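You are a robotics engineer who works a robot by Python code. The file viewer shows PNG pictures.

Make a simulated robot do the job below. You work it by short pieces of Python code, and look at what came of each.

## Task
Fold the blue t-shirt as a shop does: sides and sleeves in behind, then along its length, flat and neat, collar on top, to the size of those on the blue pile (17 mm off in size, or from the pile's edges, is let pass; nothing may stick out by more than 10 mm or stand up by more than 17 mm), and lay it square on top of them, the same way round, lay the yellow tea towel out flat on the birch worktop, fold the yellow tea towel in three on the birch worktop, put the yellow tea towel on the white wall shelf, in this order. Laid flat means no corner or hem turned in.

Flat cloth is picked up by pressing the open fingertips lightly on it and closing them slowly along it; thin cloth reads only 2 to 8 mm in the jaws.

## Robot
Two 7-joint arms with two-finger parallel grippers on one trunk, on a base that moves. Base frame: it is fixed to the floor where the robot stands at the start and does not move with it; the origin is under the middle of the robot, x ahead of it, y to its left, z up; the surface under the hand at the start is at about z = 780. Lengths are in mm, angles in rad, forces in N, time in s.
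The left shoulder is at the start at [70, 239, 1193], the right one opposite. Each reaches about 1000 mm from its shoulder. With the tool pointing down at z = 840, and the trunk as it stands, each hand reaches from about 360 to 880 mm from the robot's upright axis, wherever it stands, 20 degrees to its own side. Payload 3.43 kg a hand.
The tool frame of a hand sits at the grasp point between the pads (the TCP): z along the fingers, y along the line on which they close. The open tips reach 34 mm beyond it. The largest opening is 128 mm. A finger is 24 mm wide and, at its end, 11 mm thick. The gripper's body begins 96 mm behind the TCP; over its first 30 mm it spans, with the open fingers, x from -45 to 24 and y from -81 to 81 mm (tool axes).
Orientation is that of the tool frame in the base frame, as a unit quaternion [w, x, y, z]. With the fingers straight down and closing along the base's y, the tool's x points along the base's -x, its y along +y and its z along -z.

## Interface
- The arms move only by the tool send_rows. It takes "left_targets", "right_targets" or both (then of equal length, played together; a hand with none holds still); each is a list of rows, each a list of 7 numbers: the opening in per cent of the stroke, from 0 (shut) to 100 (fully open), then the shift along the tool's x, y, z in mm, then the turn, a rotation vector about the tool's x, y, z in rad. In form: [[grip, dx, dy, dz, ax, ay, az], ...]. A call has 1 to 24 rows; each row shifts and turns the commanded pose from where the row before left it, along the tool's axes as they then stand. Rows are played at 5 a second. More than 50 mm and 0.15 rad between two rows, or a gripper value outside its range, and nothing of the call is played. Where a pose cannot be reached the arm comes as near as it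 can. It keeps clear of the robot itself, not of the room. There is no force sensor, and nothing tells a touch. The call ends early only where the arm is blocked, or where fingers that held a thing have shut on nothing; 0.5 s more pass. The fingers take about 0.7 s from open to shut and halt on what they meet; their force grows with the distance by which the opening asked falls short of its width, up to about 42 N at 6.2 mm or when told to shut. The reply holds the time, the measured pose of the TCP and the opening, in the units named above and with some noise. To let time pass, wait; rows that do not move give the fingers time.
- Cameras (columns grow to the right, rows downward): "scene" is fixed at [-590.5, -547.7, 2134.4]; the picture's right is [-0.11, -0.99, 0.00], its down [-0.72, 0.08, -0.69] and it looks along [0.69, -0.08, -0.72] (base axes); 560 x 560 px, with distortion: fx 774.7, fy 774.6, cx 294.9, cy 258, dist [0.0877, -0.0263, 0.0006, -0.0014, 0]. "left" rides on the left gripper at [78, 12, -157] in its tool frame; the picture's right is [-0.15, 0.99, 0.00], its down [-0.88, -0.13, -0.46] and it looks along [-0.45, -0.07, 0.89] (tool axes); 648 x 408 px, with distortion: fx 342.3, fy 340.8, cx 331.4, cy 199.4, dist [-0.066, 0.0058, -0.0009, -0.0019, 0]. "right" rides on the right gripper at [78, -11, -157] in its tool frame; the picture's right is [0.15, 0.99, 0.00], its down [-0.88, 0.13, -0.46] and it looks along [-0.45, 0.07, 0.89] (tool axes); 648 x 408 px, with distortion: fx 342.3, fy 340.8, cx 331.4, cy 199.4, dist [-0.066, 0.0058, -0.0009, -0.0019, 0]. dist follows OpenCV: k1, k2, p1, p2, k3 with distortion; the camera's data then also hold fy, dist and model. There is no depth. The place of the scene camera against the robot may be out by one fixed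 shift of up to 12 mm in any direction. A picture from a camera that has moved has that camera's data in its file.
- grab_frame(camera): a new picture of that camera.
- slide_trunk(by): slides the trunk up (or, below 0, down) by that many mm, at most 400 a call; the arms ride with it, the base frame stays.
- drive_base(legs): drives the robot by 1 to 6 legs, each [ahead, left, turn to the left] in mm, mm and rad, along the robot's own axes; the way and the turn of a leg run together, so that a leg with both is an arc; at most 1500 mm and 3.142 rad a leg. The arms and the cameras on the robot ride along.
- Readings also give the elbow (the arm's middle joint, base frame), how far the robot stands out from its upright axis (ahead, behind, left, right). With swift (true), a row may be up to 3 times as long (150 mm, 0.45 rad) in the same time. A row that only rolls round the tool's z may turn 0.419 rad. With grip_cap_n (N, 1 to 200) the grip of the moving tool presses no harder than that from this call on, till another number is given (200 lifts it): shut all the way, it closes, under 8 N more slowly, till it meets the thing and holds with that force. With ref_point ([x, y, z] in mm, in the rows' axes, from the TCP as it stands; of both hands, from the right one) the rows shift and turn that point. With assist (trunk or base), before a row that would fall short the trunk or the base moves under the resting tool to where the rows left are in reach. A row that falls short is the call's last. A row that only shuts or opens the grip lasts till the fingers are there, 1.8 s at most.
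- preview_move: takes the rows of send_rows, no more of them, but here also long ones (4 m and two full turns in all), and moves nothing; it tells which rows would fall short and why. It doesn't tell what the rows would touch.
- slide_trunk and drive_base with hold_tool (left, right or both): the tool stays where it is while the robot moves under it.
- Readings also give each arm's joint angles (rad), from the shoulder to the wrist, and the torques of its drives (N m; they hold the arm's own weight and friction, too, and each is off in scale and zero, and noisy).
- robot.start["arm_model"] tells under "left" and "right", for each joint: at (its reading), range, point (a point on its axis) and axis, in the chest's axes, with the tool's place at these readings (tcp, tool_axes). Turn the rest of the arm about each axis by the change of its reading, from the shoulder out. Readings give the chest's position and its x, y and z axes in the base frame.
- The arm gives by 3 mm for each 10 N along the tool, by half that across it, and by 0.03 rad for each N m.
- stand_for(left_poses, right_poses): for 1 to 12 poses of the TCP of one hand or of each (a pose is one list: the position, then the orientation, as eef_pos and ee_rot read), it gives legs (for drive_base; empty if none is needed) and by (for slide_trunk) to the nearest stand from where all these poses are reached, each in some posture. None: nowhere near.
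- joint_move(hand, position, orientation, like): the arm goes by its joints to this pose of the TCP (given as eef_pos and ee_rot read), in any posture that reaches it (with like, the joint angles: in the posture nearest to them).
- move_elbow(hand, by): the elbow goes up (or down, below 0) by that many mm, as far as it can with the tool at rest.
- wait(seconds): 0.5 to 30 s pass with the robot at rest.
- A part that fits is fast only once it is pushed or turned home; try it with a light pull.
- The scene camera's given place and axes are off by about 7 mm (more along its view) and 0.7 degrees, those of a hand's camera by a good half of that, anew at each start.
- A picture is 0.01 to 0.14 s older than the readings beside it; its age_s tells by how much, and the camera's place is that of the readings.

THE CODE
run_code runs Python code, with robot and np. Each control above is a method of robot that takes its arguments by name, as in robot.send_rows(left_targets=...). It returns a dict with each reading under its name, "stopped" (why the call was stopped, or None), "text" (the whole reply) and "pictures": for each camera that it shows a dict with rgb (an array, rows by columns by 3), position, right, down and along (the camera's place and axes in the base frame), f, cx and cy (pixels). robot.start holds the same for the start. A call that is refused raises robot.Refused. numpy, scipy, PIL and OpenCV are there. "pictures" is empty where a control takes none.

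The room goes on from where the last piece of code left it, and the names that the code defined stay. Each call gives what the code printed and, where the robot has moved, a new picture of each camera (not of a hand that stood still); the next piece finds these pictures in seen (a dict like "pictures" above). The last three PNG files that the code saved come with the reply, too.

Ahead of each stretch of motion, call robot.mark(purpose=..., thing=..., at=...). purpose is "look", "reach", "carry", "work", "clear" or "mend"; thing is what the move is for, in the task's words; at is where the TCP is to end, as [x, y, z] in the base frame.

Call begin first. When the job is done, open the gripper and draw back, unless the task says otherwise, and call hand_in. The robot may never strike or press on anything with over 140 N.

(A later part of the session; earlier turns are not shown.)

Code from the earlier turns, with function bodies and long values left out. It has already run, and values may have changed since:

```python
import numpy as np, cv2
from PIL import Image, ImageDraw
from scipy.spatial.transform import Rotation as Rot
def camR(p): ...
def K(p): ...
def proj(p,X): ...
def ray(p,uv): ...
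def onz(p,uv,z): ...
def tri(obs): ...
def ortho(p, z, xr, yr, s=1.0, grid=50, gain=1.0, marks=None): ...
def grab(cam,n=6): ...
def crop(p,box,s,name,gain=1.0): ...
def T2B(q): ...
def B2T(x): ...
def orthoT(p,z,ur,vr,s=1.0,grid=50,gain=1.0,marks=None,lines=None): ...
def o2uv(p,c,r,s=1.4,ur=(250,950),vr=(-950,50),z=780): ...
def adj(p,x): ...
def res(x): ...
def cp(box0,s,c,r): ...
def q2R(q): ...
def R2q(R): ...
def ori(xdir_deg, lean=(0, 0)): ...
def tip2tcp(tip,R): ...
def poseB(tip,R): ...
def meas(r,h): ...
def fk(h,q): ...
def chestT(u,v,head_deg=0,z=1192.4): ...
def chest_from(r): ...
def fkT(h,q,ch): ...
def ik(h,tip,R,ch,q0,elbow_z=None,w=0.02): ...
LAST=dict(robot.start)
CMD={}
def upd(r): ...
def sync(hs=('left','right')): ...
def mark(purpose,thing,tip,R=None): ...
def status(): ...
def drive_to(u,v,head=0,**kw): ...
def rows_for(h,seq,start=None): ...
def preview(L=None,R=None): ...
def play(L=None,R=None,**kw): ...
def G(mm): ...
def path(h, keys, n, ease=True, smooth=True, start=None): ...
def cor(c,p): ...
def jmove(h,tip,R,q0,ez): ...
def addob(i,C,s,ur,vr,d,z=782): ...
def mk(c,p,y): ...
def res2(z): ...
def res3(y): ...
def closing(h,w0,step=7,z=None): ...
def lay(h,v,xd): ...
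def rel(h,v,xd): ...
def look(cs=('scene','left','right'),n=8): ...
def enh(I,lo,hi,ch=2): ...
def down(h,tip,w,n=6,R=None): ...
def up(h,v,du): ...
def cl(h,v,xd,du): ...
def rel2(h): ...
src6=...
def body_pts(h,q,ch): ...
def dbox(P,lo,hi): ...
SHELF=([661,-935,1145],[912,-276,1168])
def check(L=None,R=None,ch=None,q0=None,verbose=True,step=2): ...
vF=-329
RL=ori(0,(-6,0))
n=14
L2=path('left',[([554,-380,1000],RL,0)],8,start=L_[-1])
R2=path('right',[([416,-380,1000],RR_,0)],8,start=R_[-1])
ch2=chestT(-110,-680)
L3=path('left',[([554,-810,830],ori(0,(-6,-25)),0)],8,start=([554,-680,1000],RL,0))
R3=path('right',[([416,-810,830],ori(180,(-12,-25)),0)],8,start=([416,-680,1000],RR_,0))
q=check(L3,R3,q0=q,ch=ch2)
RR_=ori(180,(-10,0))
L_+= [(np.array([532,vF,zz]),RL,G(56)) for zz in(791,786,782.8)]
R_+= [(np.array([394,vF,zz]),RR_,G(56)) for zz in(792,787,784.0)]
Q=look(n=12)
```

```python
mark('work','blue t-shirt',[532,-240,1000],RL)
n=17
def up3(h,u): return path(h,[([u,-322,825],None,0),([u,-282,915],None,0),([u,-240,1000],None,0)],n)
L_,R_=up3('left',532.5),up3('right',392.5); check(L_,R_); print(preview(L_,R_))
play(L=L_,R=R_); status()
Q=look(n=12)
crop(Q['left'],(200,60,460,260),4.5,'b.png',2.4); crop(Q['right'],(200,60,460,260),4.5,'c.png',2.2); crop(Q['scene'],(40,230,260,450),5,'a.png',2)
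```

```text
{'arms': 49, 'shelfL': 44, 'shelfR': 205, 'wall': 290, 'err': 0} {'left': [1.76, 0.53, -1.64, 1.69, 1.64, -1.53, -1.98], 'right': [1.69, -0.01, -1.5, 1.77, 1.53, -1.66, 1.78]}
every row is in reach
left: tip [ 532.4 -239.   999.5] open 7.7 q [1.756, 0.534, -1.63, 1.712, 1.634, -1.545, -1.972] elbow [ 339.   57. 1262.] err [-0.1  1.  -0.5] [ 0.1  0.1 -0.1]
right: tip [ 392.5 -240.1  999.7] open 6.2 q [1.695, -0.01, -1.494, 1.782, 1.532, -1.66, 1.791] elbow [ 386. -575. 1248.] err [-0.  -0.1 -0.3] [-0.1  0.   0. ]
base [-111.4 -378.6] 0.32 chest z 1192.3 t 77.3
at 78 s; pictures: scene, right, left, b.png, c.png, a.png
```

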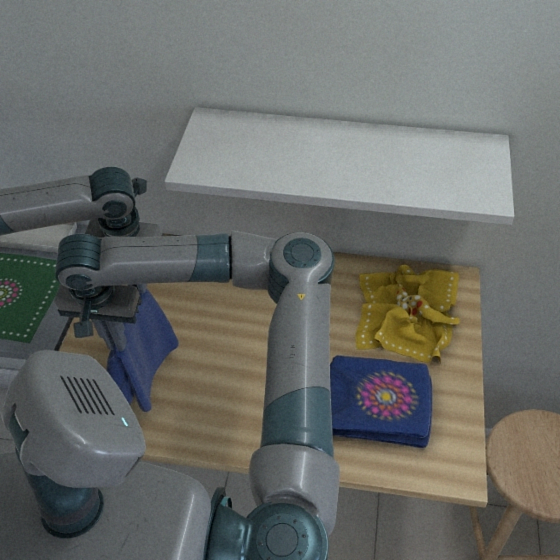

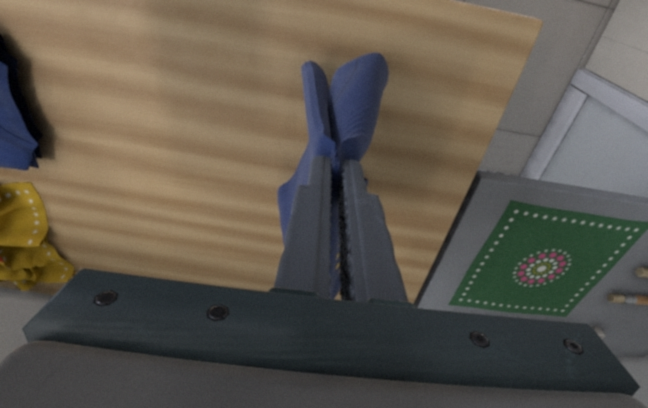

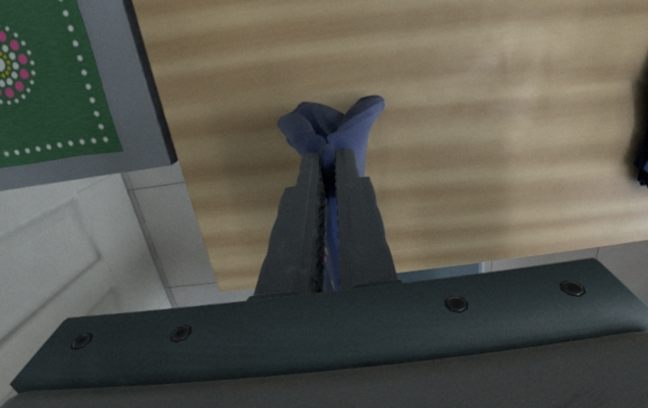

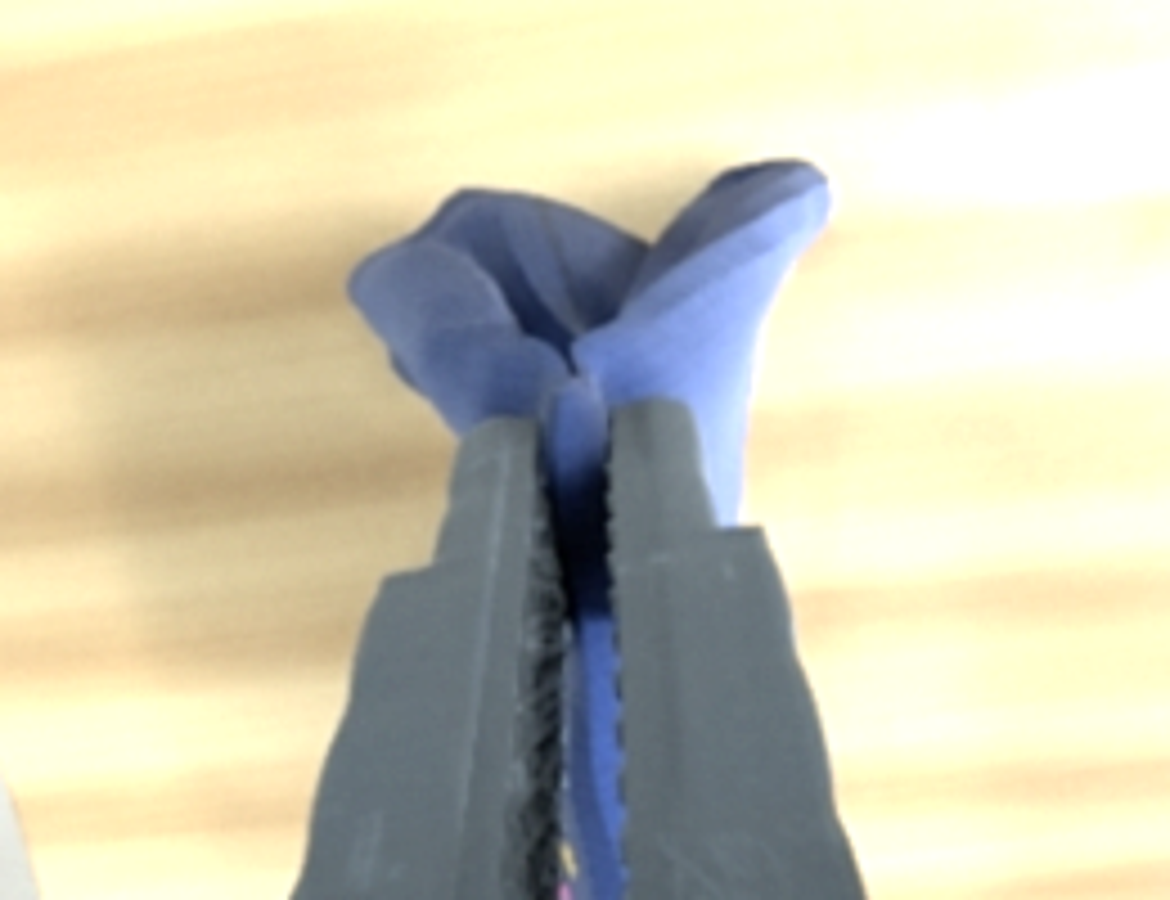

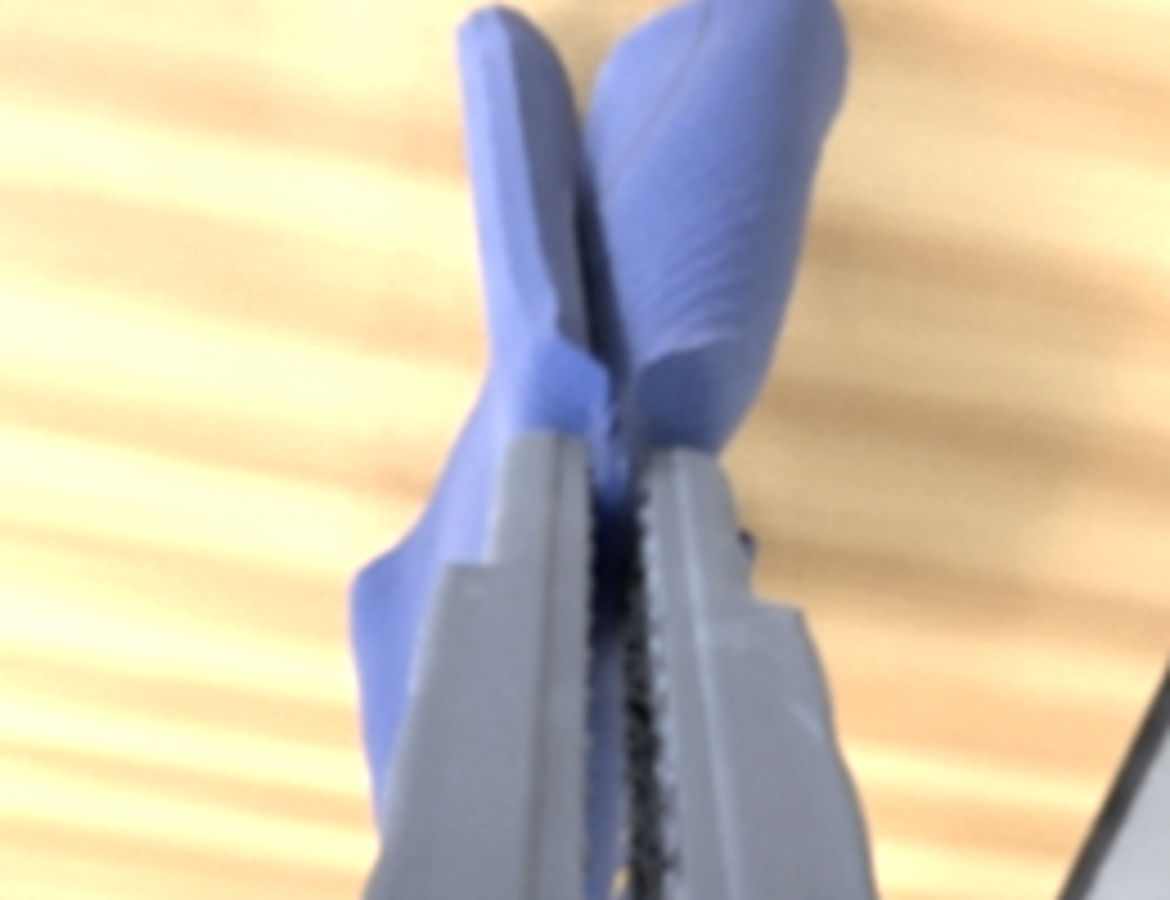

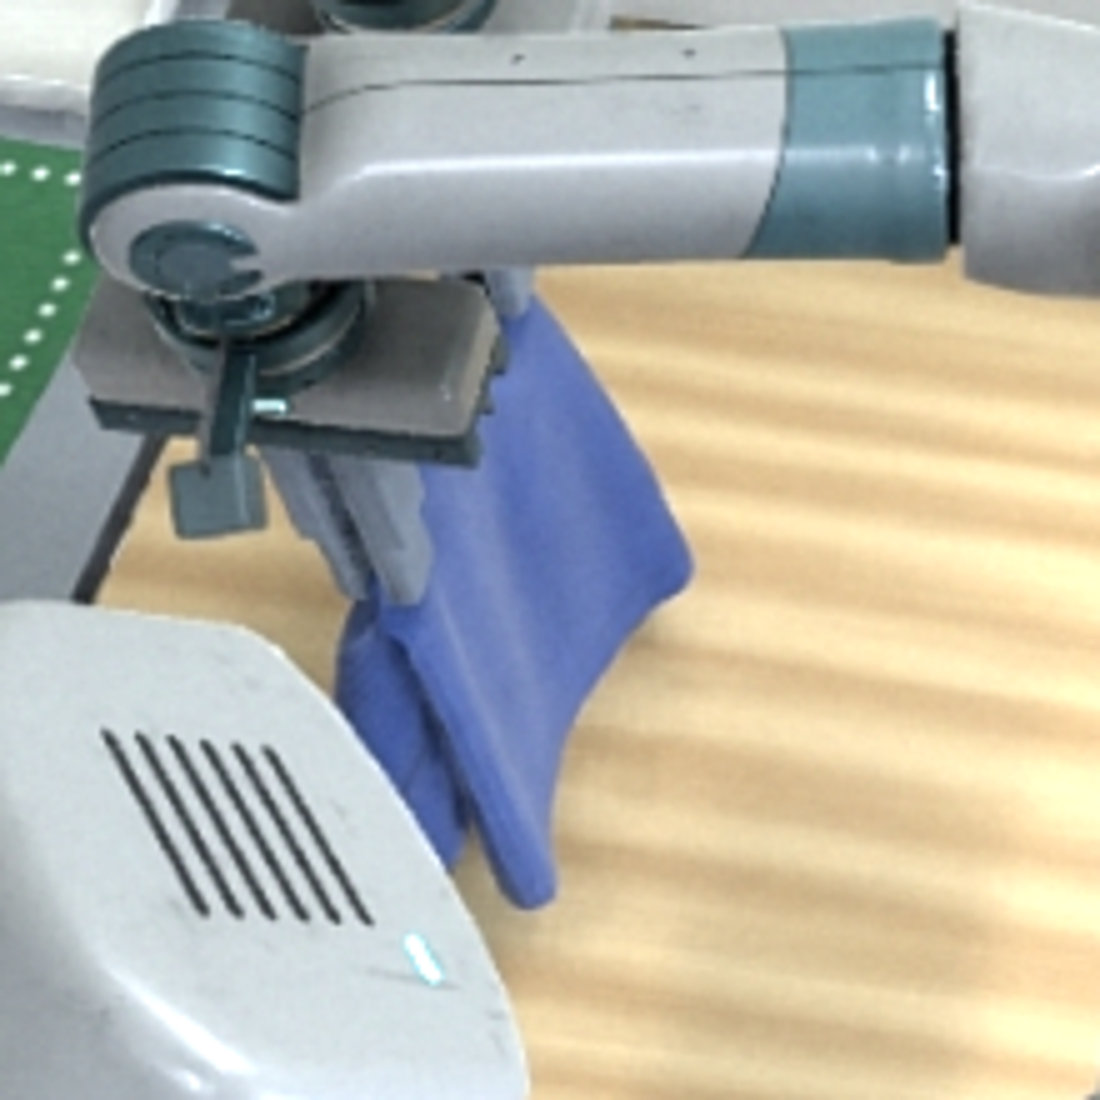

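```python
X,e=tri([(Q['right'],cp((200,60),4.5,495,10)),(Q['scene'],cp((40,230),5,530,905))]);print('hem near',B2T(X),e)
X,e=tri([(Q['left'],cp((200,60),4.5,825,185)),(Q['scene'],cp((40,230),5,690,572))]);print('hem far',B2T(X),e)
print('collar half near',[B2T(onz(Q['right'],(380,55),zz)) for zz in(810,830)],'far',[B2T(onz(Q['left'],cp((200,60),4.5,350,285),zz)) for zz in(810,830)],[B2T(onz(Q['left'],cp((200,60),4.5,465,190),zz)) for zz in(810,830)])
def laypath(uLf,uRn,v0,lean,vend=-812,zend=832):
    out=[]
    for h,u,xd,lu in(('left',uLf,0,-6),('right',uRn,180,-10)):
        st=([u,v0,1000],ori(xd,(lu,0)),0)
        Rl=lambda a:Rot.from_rotvec([np.radians(a),0,0]).as_matrix()@ori(xd,(lu,0))
        out.append(path(h,[([u,v0-18,968],Rl(2),0),([u,-650,945],Rl(lean*.25),0),([u,-720,905],Rl(lean*.55),0),([u,-778,862],Rl(lean*.85),0),([u,vend,zend],Rl(lean),0)],22,start=st))
    return out
for st,lean in(((-93,-709),35),((-93,-709),28),((-93,-760),40),((-93,-800),45)):
    L3,R3=laypath(550,410,-570,lean); print(st,lean); check(L3,R3,ch=chestT(*st),step=3)
```

```text
hem near [ 376.07 -273.    814.65] [0.4, 0.4]
hem far [ 547.29 -294.68  813.63] [0.5, 0.5]
collar half near [array([ 359.39, -202.73,  810.  ]), array([ 354.97, -205.54,  830.  ])] far [array([ 539.89, -176.38,  810.  ]), array([ 542.49, -180.25,  830.  ])] [array([ 558.42, -208.8 ,  810.  ]), array([ 560.06, -210.98,  830.  ])]
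(-93, -709) 35
{'arms': 18, 'shelfL': 27, 'shelfR': 197, 'wall': 273, 'err': 6} {'left': [1.32, -0.4, -1.57, 0.72, 0.97, -1.93, -2.1], 'right': [1.17, 0.94, -1.52, 2.19, 1.24, -0.86, 1.31]}
(-93, -709) 28
{'arms': 44, 'shelfL': 27, 'shelfR': 197, 'wall': 273, 'err': 0} {'left': [1.5, -0.38, -1.92, 0.78, 1.46, -1.7, -2.0], 'right': [1.23, 0.88, -1.55, 2.21, 1.19, -1.0, 1.41]}
(-93, -760) 40
{'arms': 32, 'shelfL': 27, 'shelfR': 194, 'wall': 273, 'err': 0} {'left': [1.47, -0.39, -2.01, 0.75, 1.42, -1.82, -2.04], 'right': [1.14, 0.86, -1.51, 2.18, 1.17, -0.79, 1.39]}
(-93, -800) 45
{'arms': 32, 'shelfL': 27, 'shelfR': 193, 'wall': 273, 'err': 0} {'left': [1.47, -0.33, -2.04, 0.85, 1.39, -1.87, -2.01], 'right': [1.1, 0.8, -1.51, 2.15, 1.12, -0.72, 1.45]}
at 78 s; pictures: none, as the robot has not moved
```

```python
mark('carry','blue t-shirt',[550,-812,832],RL)
n=5
play(L=path('left',[([532.5,-256,961],None,0)],n),R=path('right',[([392.5,-256,961],None,0)],n))
r=drive_to(-111.4+17,-765,head=0.32); status()
Q=look(n=12)
crop(Q['left'],(150,30,550,300),3.2,'b.png',2.4); crop(Q['right'],(100,0,500,270),3.2,'c.png',2.2); crop(Q['scene'],(220,250,460,470),4.5,'a.png',2)
```

```text
left: tip [ 549.1 -635.5  960.1] open 7.7 q [1.71, 0.503, -1.667, 1.714, 1.588, -1.491, -1.937] elbow [ 362. -337. 1243.] err [0. 0. 0.] [0. 0. 0.]
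right: tip [ 408.4 -636.6  960.3] open 6.2 q [1.639, 0.028, -1.539, 1.84, 1.471, -1.628, 1.81] elbow [ 407. -973. 1222.] err [0. 0. 0.] [0. 0. 0.]
base [ -91.3 -759.7] 0.43 chest z 1191.5 t 82.6
at 83 s; pictures: scene, right, left, b.png, c.png, a.png
```

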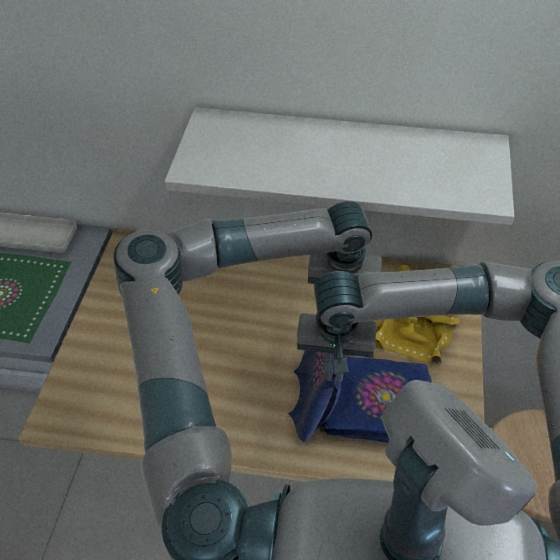

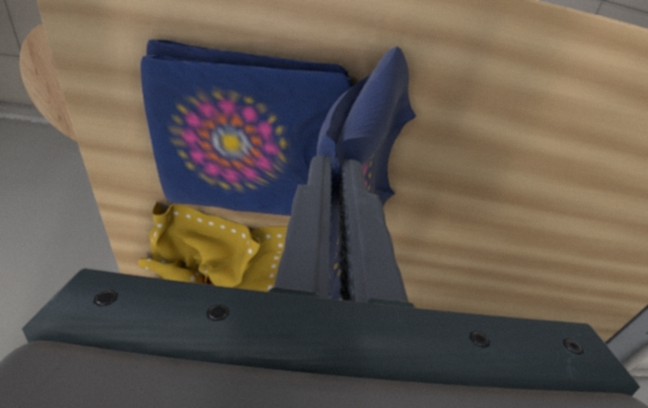

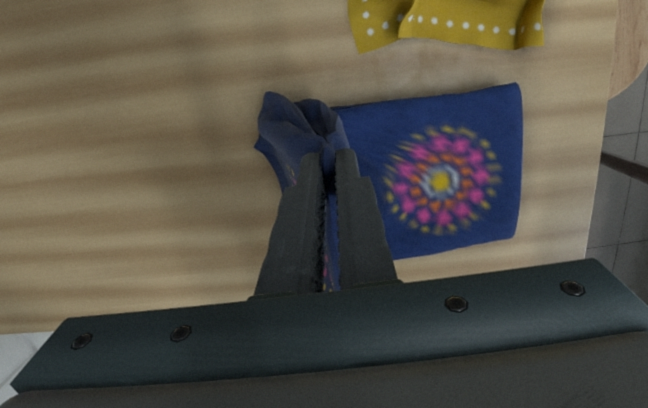

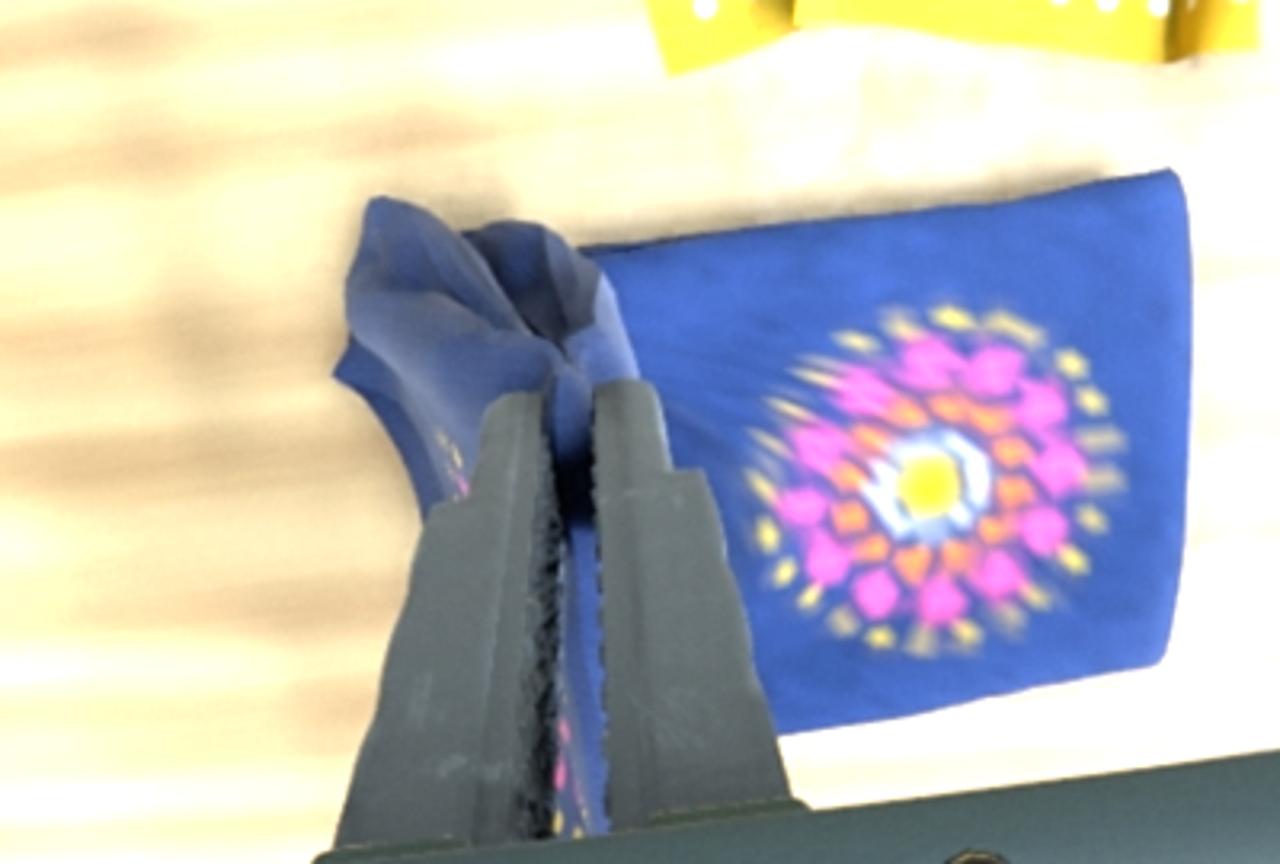

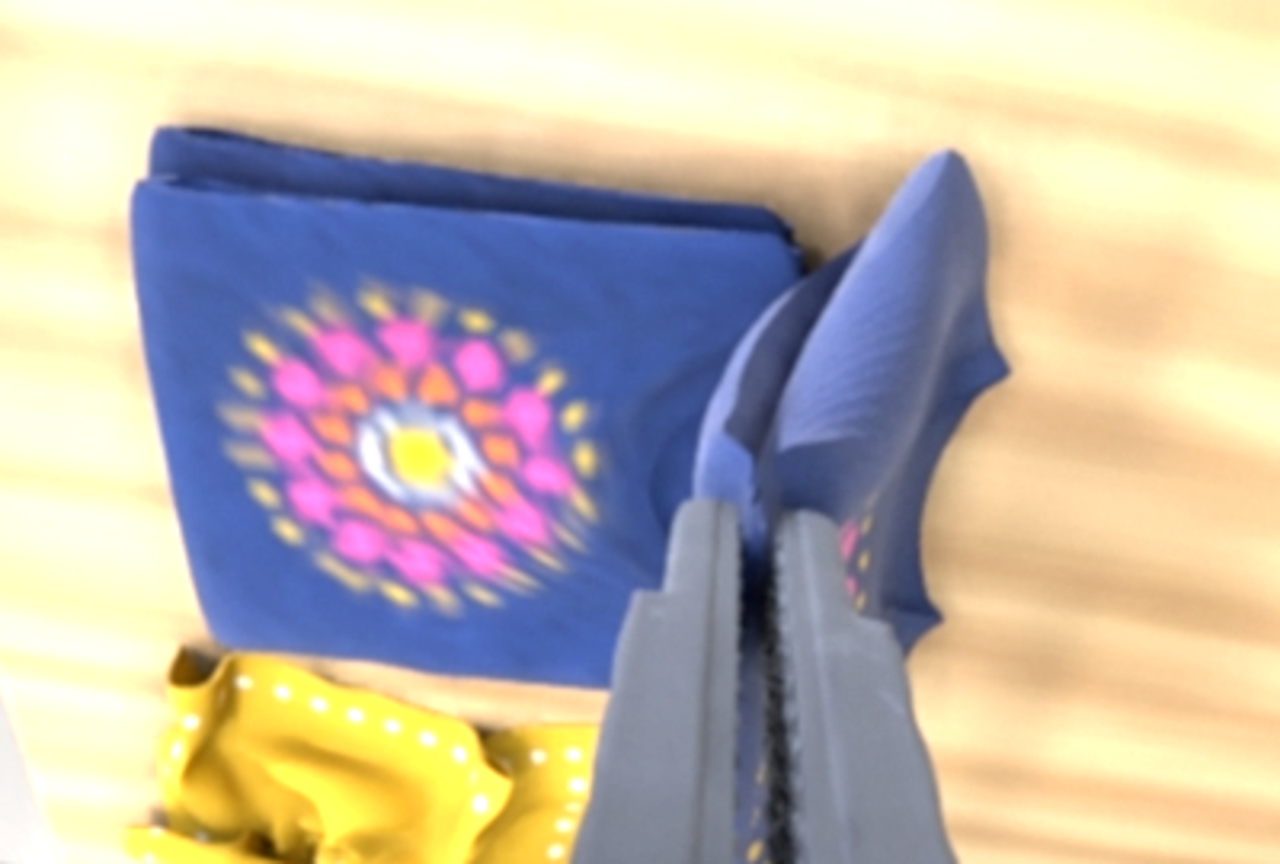

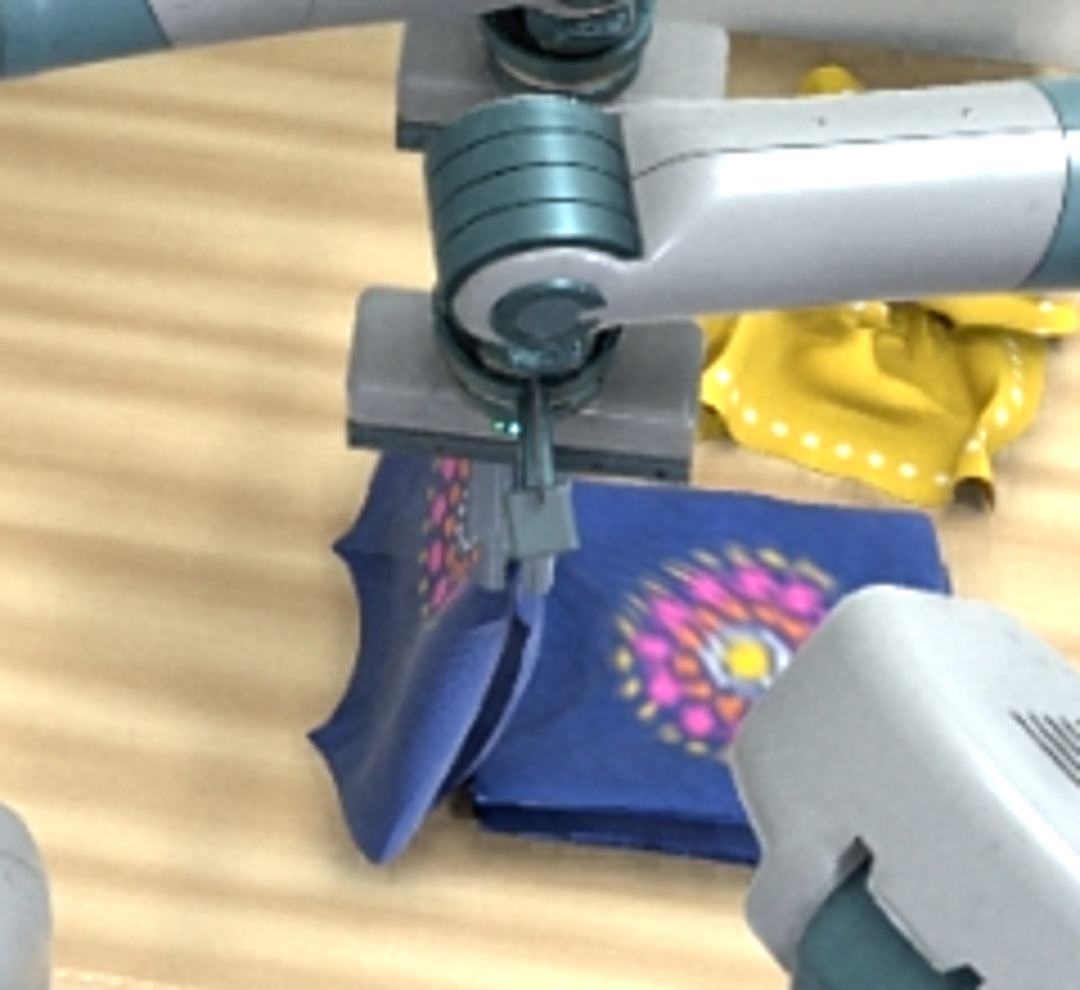

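```python
sc=lambda c,r:(Q['scene'],cp((220,250),4.5,c,r)); rc=lambda c,r:(Q['right'],cp((100,0),3.2,c,r)); lc=lambda c,r:(Q['left'],cp((150,30),3.2,c,r))
for n_,o in dict(nearSh=[sc(382,862),rc(948,150)],colN=[sc(308,736),rc(1011,372)],colF=[sc(332,547),rc(943,619),lc(333,374)],pileC=[sc(744,658),rc(424,455),lc(930,483)],pileFoldN=[rc(140,182),lc(1160,662)],pileFoldF=[rc(215,638),lc(1172,172),sc(930,515)]).items():
    X,e=tri(o); print(n_,B2T(X),e)
print('farSh',[B2T(onz(*lc(380,197),zz)) for zz in(785,800,820)],'hemfar',[B2T(onz(*lc(510,222),zz)) for zz in(785,800,820)])
I=Image.new('RGB',(1500,900))
I.paste(orthoT(Q['left'],790,(320,620),(-750,-500),3,gain=2,grid=25),(0,0)); I.paste(orthoT(Q['right'],790,(320,620),(-750,-500),3,gain=2,grid=25),(750,0)); I.save('b.png')
```

```text
nearSh [ 358.19 -593.26  804.02] [0.7, 0.7]
colN [ 429.07 -550.4   782.76] [0.8, 0.8]
colF [ 535.51 -545.97  779.68] [0.7, 1.0, 0.4]
pileC [ 477.68 -741.86  812.52] [1.9, 1.6, 1.2]
pileFoldN [ 398.57 -824.13  812.27] [0.1, 0.1]
pileFoldF [ 568.03 -821.74  813.01] [2.7, 1.5, 1.8]
farSh [array([ 592.12, -575.47,  785.  ]), array([ 592.71, -578.49,  800.  ]), array([ 593.5 , -582.51,  820.  ])] hemfar [array([ 578.05, -616.33,  785.  ]), array([ 579.21, -617.7 ,  800.  ]), array([ 580.75, -619.52,  820.  ])]
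at 83 s; pictures: b.png
```

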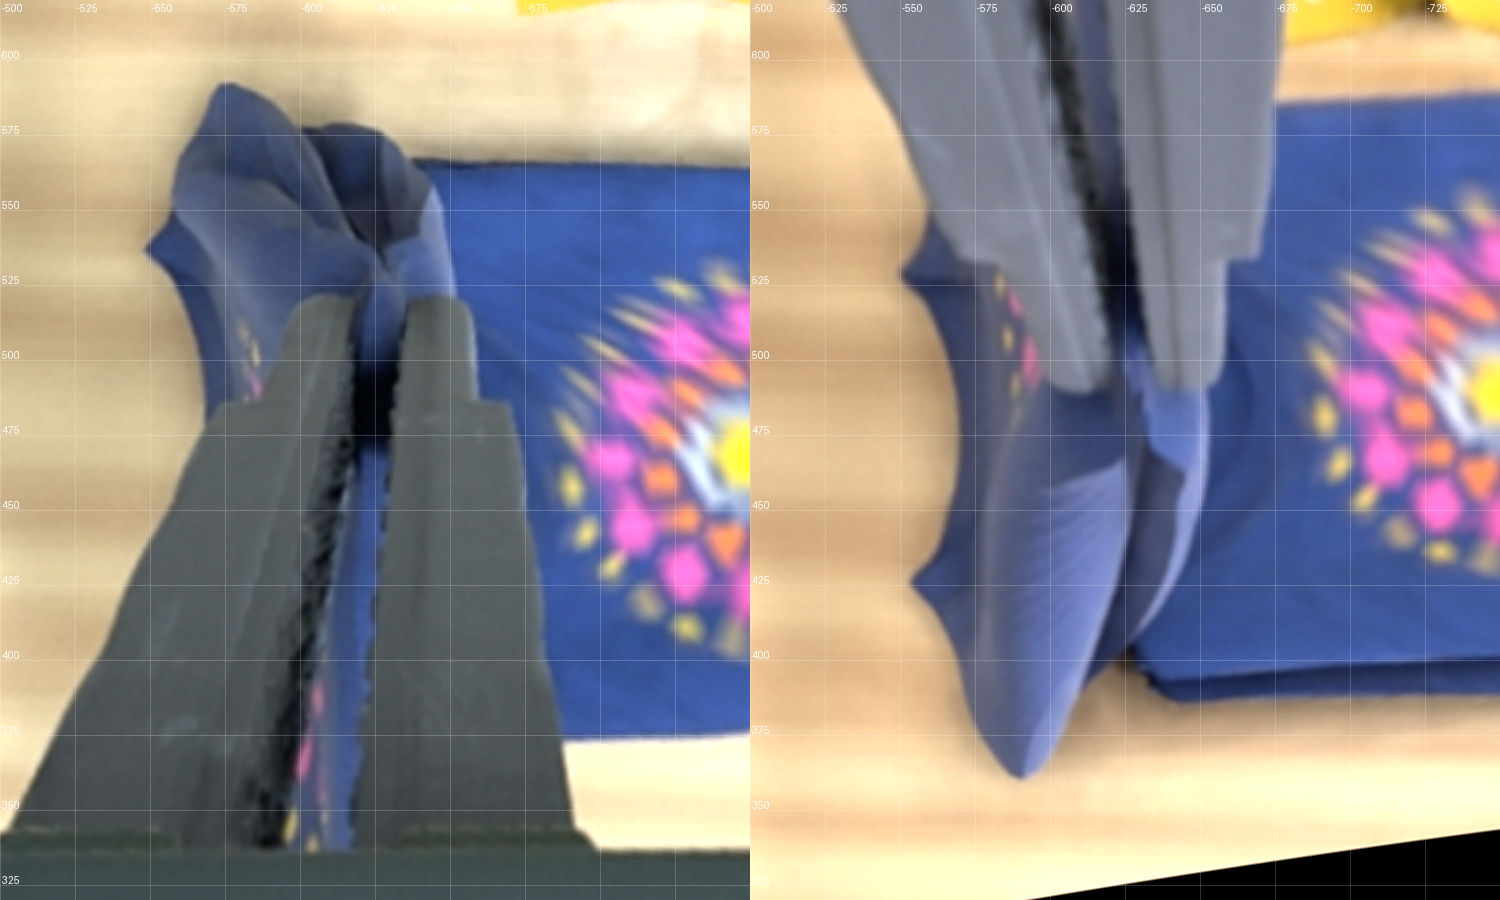

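```python
mark('mend','blue t-shirt',[549,-340,800],RL)
n=5
tl,tr=CMD['left'][0],CMD['right'][0]
play(L=path('left',[([tl[0],tl[1]+5,1003],None,0)],n),R=path('right',[([tr[0],tr[1]+5,1003],None,0)],n))
r=drive_to(-100,-440,head=0.3); status()
Q=look(n=12)
crop(Q['left'],(200,40,460,260),4,'b.png',2.4); crop(Q['right'],(200,20,460,260),4,'c.png',2.2); crop(Q['scene'],(60,230,280,450),4.5,'a.png',2)
```

```text
left: tip [ 540.8 -307.8 1002.8] open 7.7 q [1.761, 0.511, -1.627, 1.702, 1.641, -1.548, -1.958] elbow [ 351.  -10. 1264.] err [0. 0. 0.] [0. 0. 0.]
right: tip [ 400.4 -308.7 1003. ] open 6.2 q [1.693, 0.016, -1.482, 1.81, 1.538, -1.67, 1.792] elbow [ 396. -645. 1247.] err [0. 0. 0.] [0. 0. 0.]
base [-101.5 -434.4] 0.38 chest z 1191.6 t 87.1
at 89 s; pictures: scene, right, left, b.png, c.png, a.png
```

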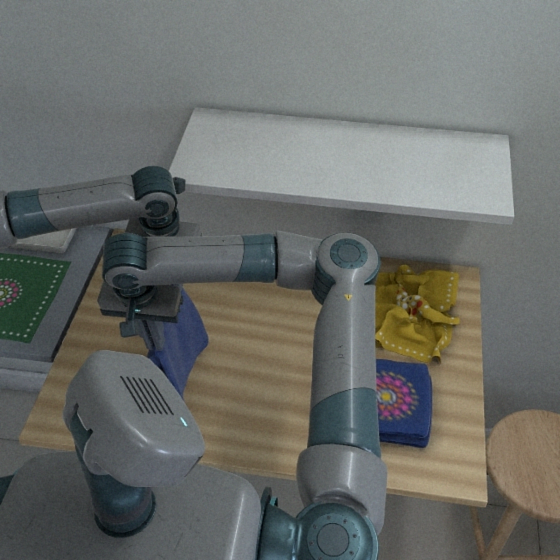

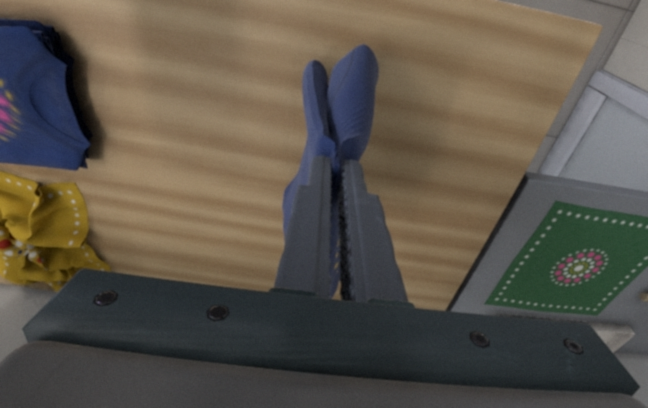

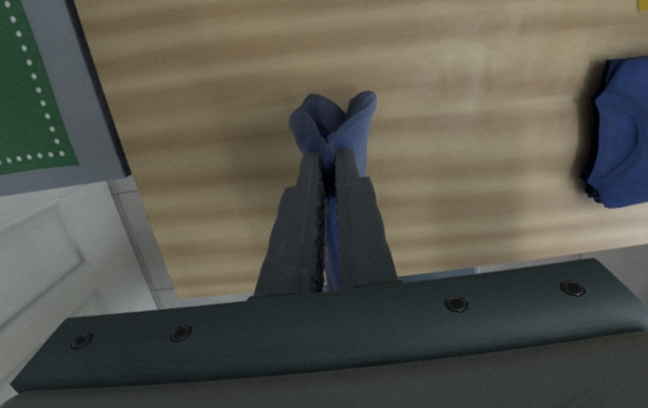

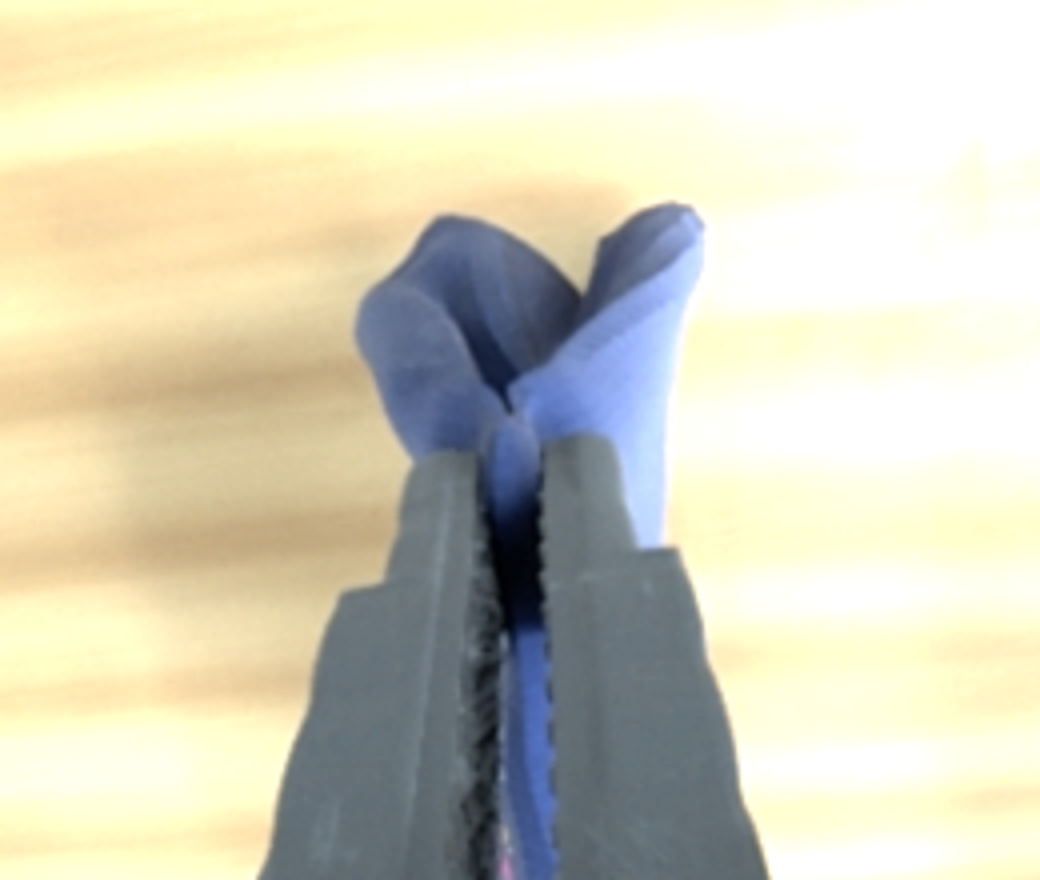

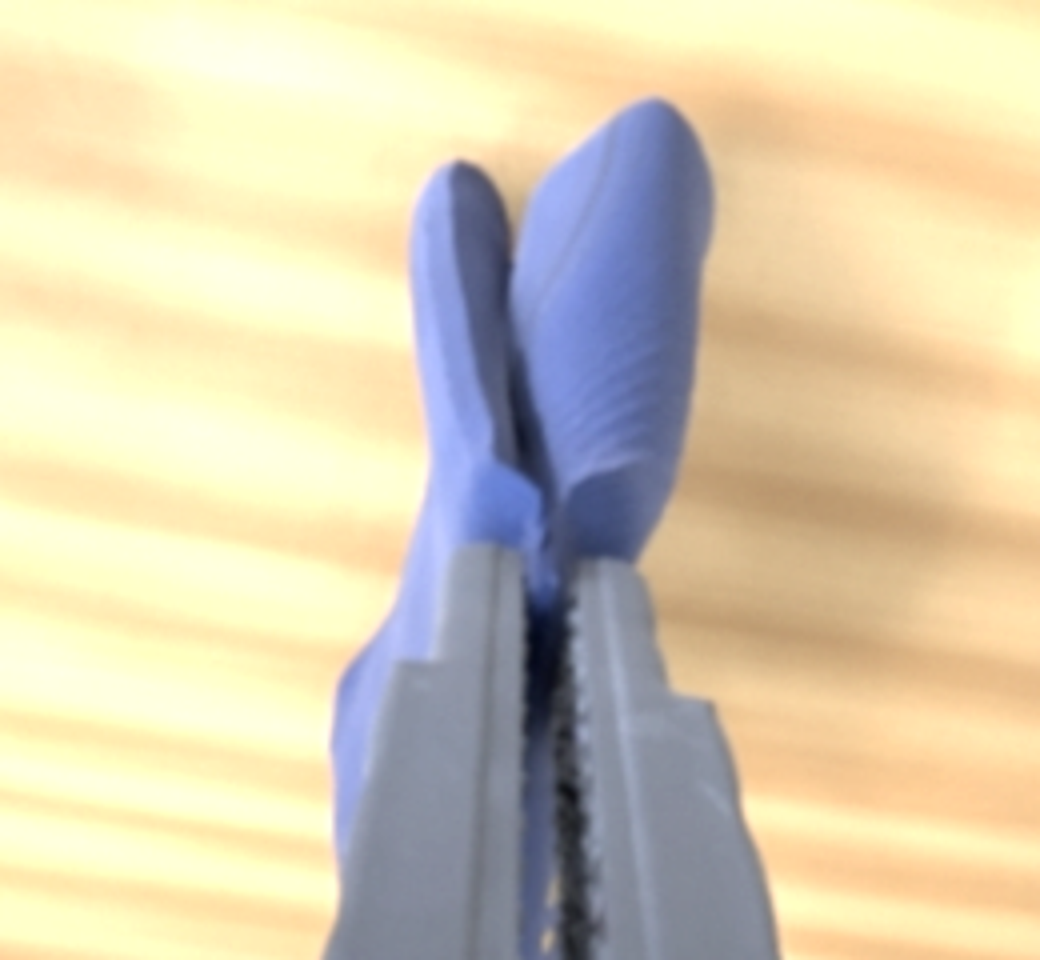

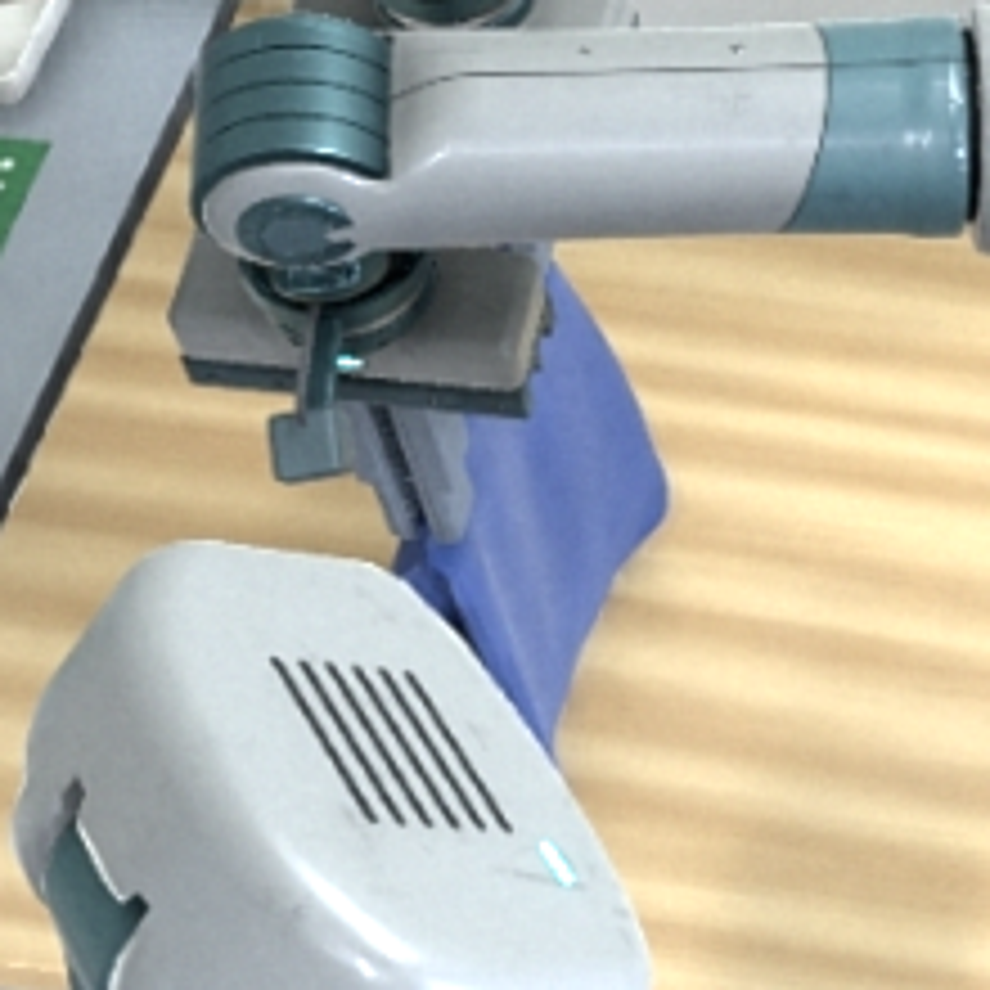

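```python
mark('mend','blue t-shirt',[541,-325,800],RL)
n=9
def lo(h): 
    u=CMD[h][0][0]; return path(h,[([u,-335,978],None,0),([u,-330,955],None,0),([u,-325,915],None,0)],n)
play(L=lo('left'),R=lo('right')); status()
Q=look(n=12)
crop(Q['left'],(130,40,530,300),3,'b.png',2.4); crop(Q['right'],(130,20,530,300),3,'c.png',2.2)
```

```text
left: tip [ 540.8 -326.2  915.3] open 7.7 q [1.649, 0.478, -1.691, 1.71, 1.527, -1.443, -1.909] elbow [ 363.  -24. 1217.] err [ 0.  -1.2  0.3] [0.1 0.1 0. ]
right: tip [ 400.7 -326.3  915.4] open 6.2 q [1.569, 0.054, -1.585, 1.871, 1.391, -1.602, 1.817] elbow [ 400. -661. 1188.] err [ 0.3 -1.3  0.4] [0.1 0.  0. ]
base [-101.5 -434.5] 0.38 chest z 1189.2 t 91.4
at 91 s; pictures: scene, right, left, b.png, c.png
```

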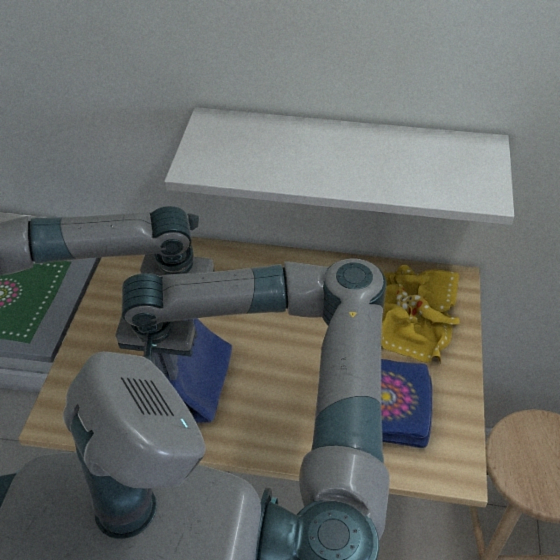

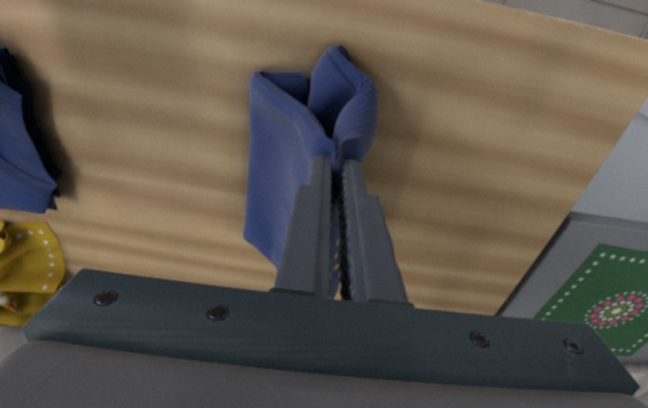

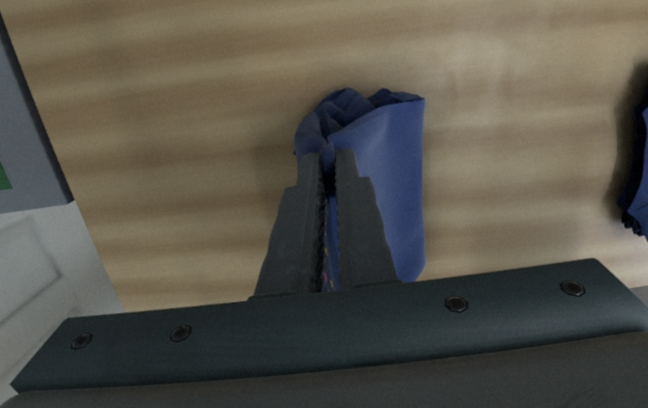

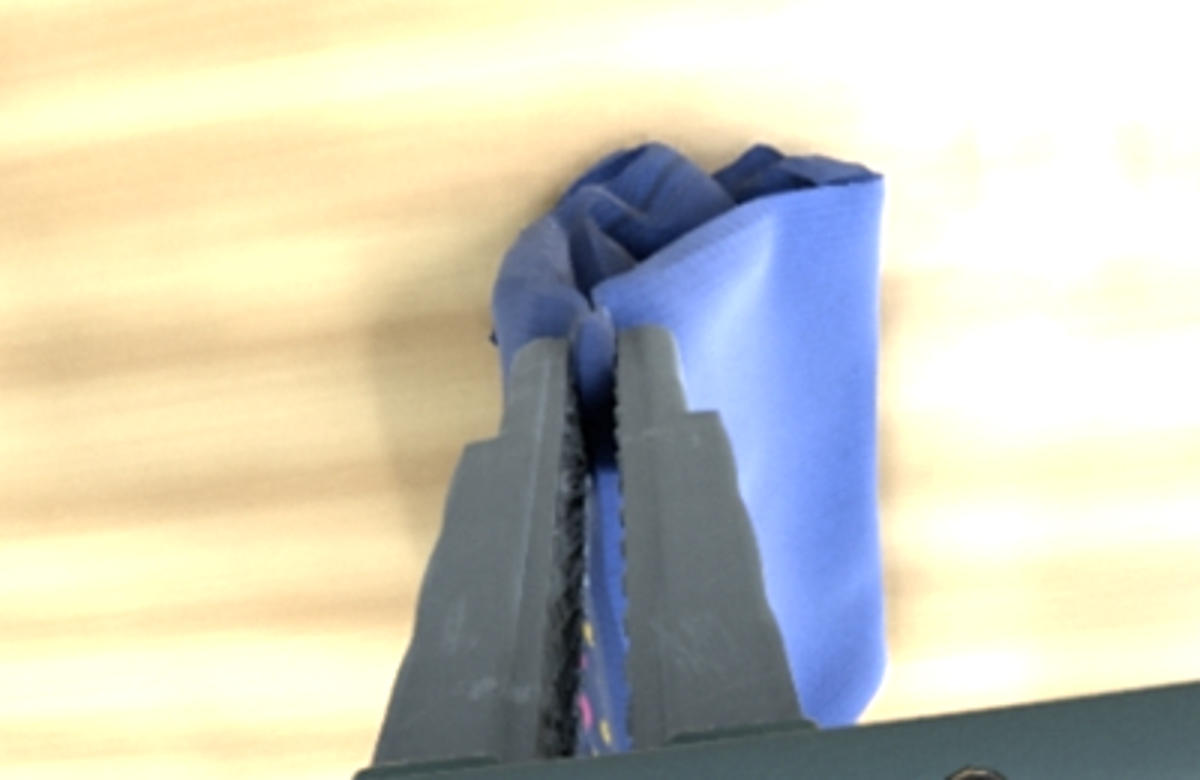

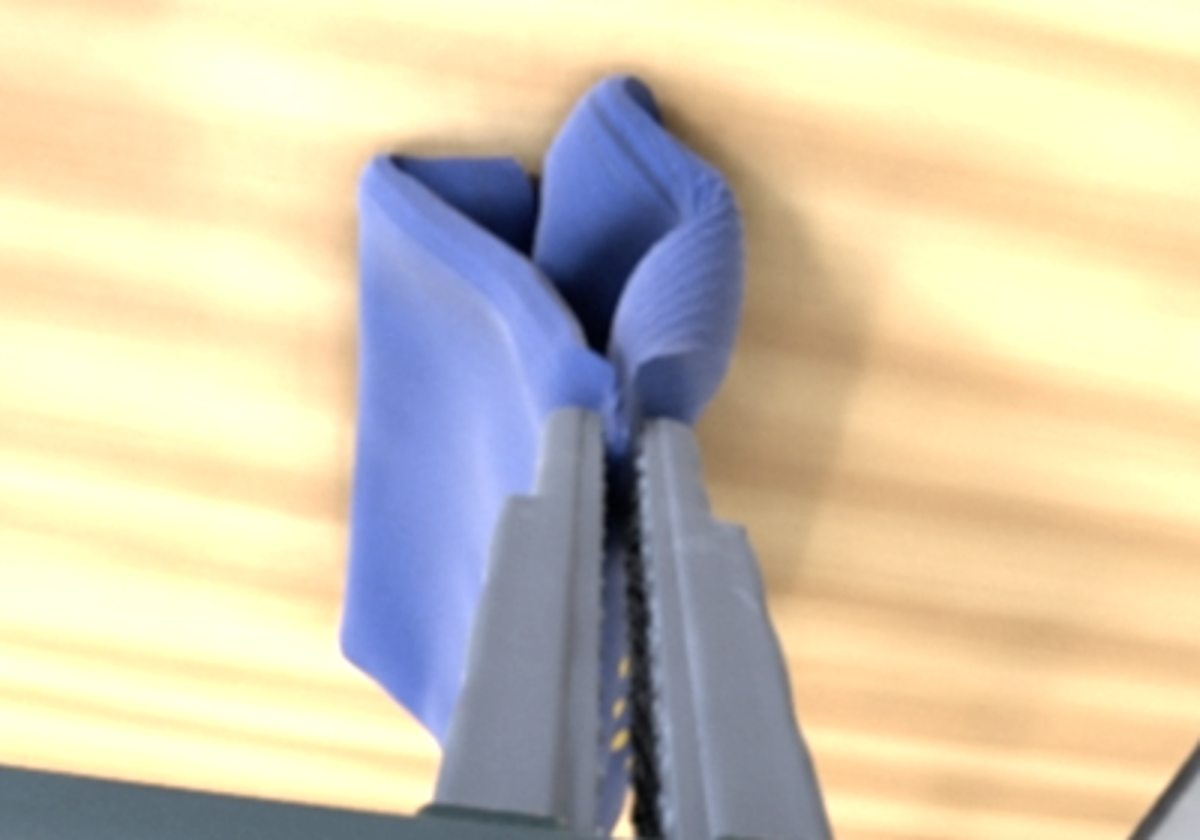

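```python
mark('mend','blue t-shirt',[550,-440,800],RL)
n=6
play(L=path('left',[([546,-315,1002],None,0)],n),R=path('right',[([405.5,-315,1002],None,0)],n))
r=drive_to(-100,-335,head=0.3); status()
def pk(h,u):
    t,R=CMD[h]; v0=t[1]; Rl=lambda a:Rot.from_rotvec([np.radians(a),0,0]).as_matrix()@R
    return path(h,[([u,v0-14,962],None,0),([u,v0-70,958],None,0),([u,v0-125,915],Rl(3),0),([u,v0-190,850],Rl(8),0),([u,v0-240,800],Rl(15),0)],22)
L_,R_=pk('left',549),pk('right',408.5); check(L_,R_); print(preview(L_,R_))
```

```text
left: tip [ 548.2 -218.8 1002.1] open 7.7 q [1.758, 0.49, -1.618, 1.674, 1.641, -1.557, -1.965] elbow [ 359.   80. 1260.] err [0. 0. 0.] [0. 0. 0.]
right: tip [ 407.5 -217.8 1002.1] open 6.2 q [1.698, 0.031, -1.482, 1.812, 1.541, -1.67, 1.778] elbow [ 396. -553. 1246.] err [0. 0. 0.] [0. 0. 0.]
base [-100.3 -331.5] -0.08 chest z 1187.9 t 95.6
{'arms': 50, 'shelfL': 27, 'shelfR': 199, 'wall': 273, 'err': 0} {'left': [1.48, -0.27, -1.84, 0.94, 1.45, -1.53, -1.93], 'right': [1.3, 0.79, -1.64, 2.2, 1.12, -1.19, 1.49]}
every row is in reach
at 97 s; pictures: scene, right, left
```

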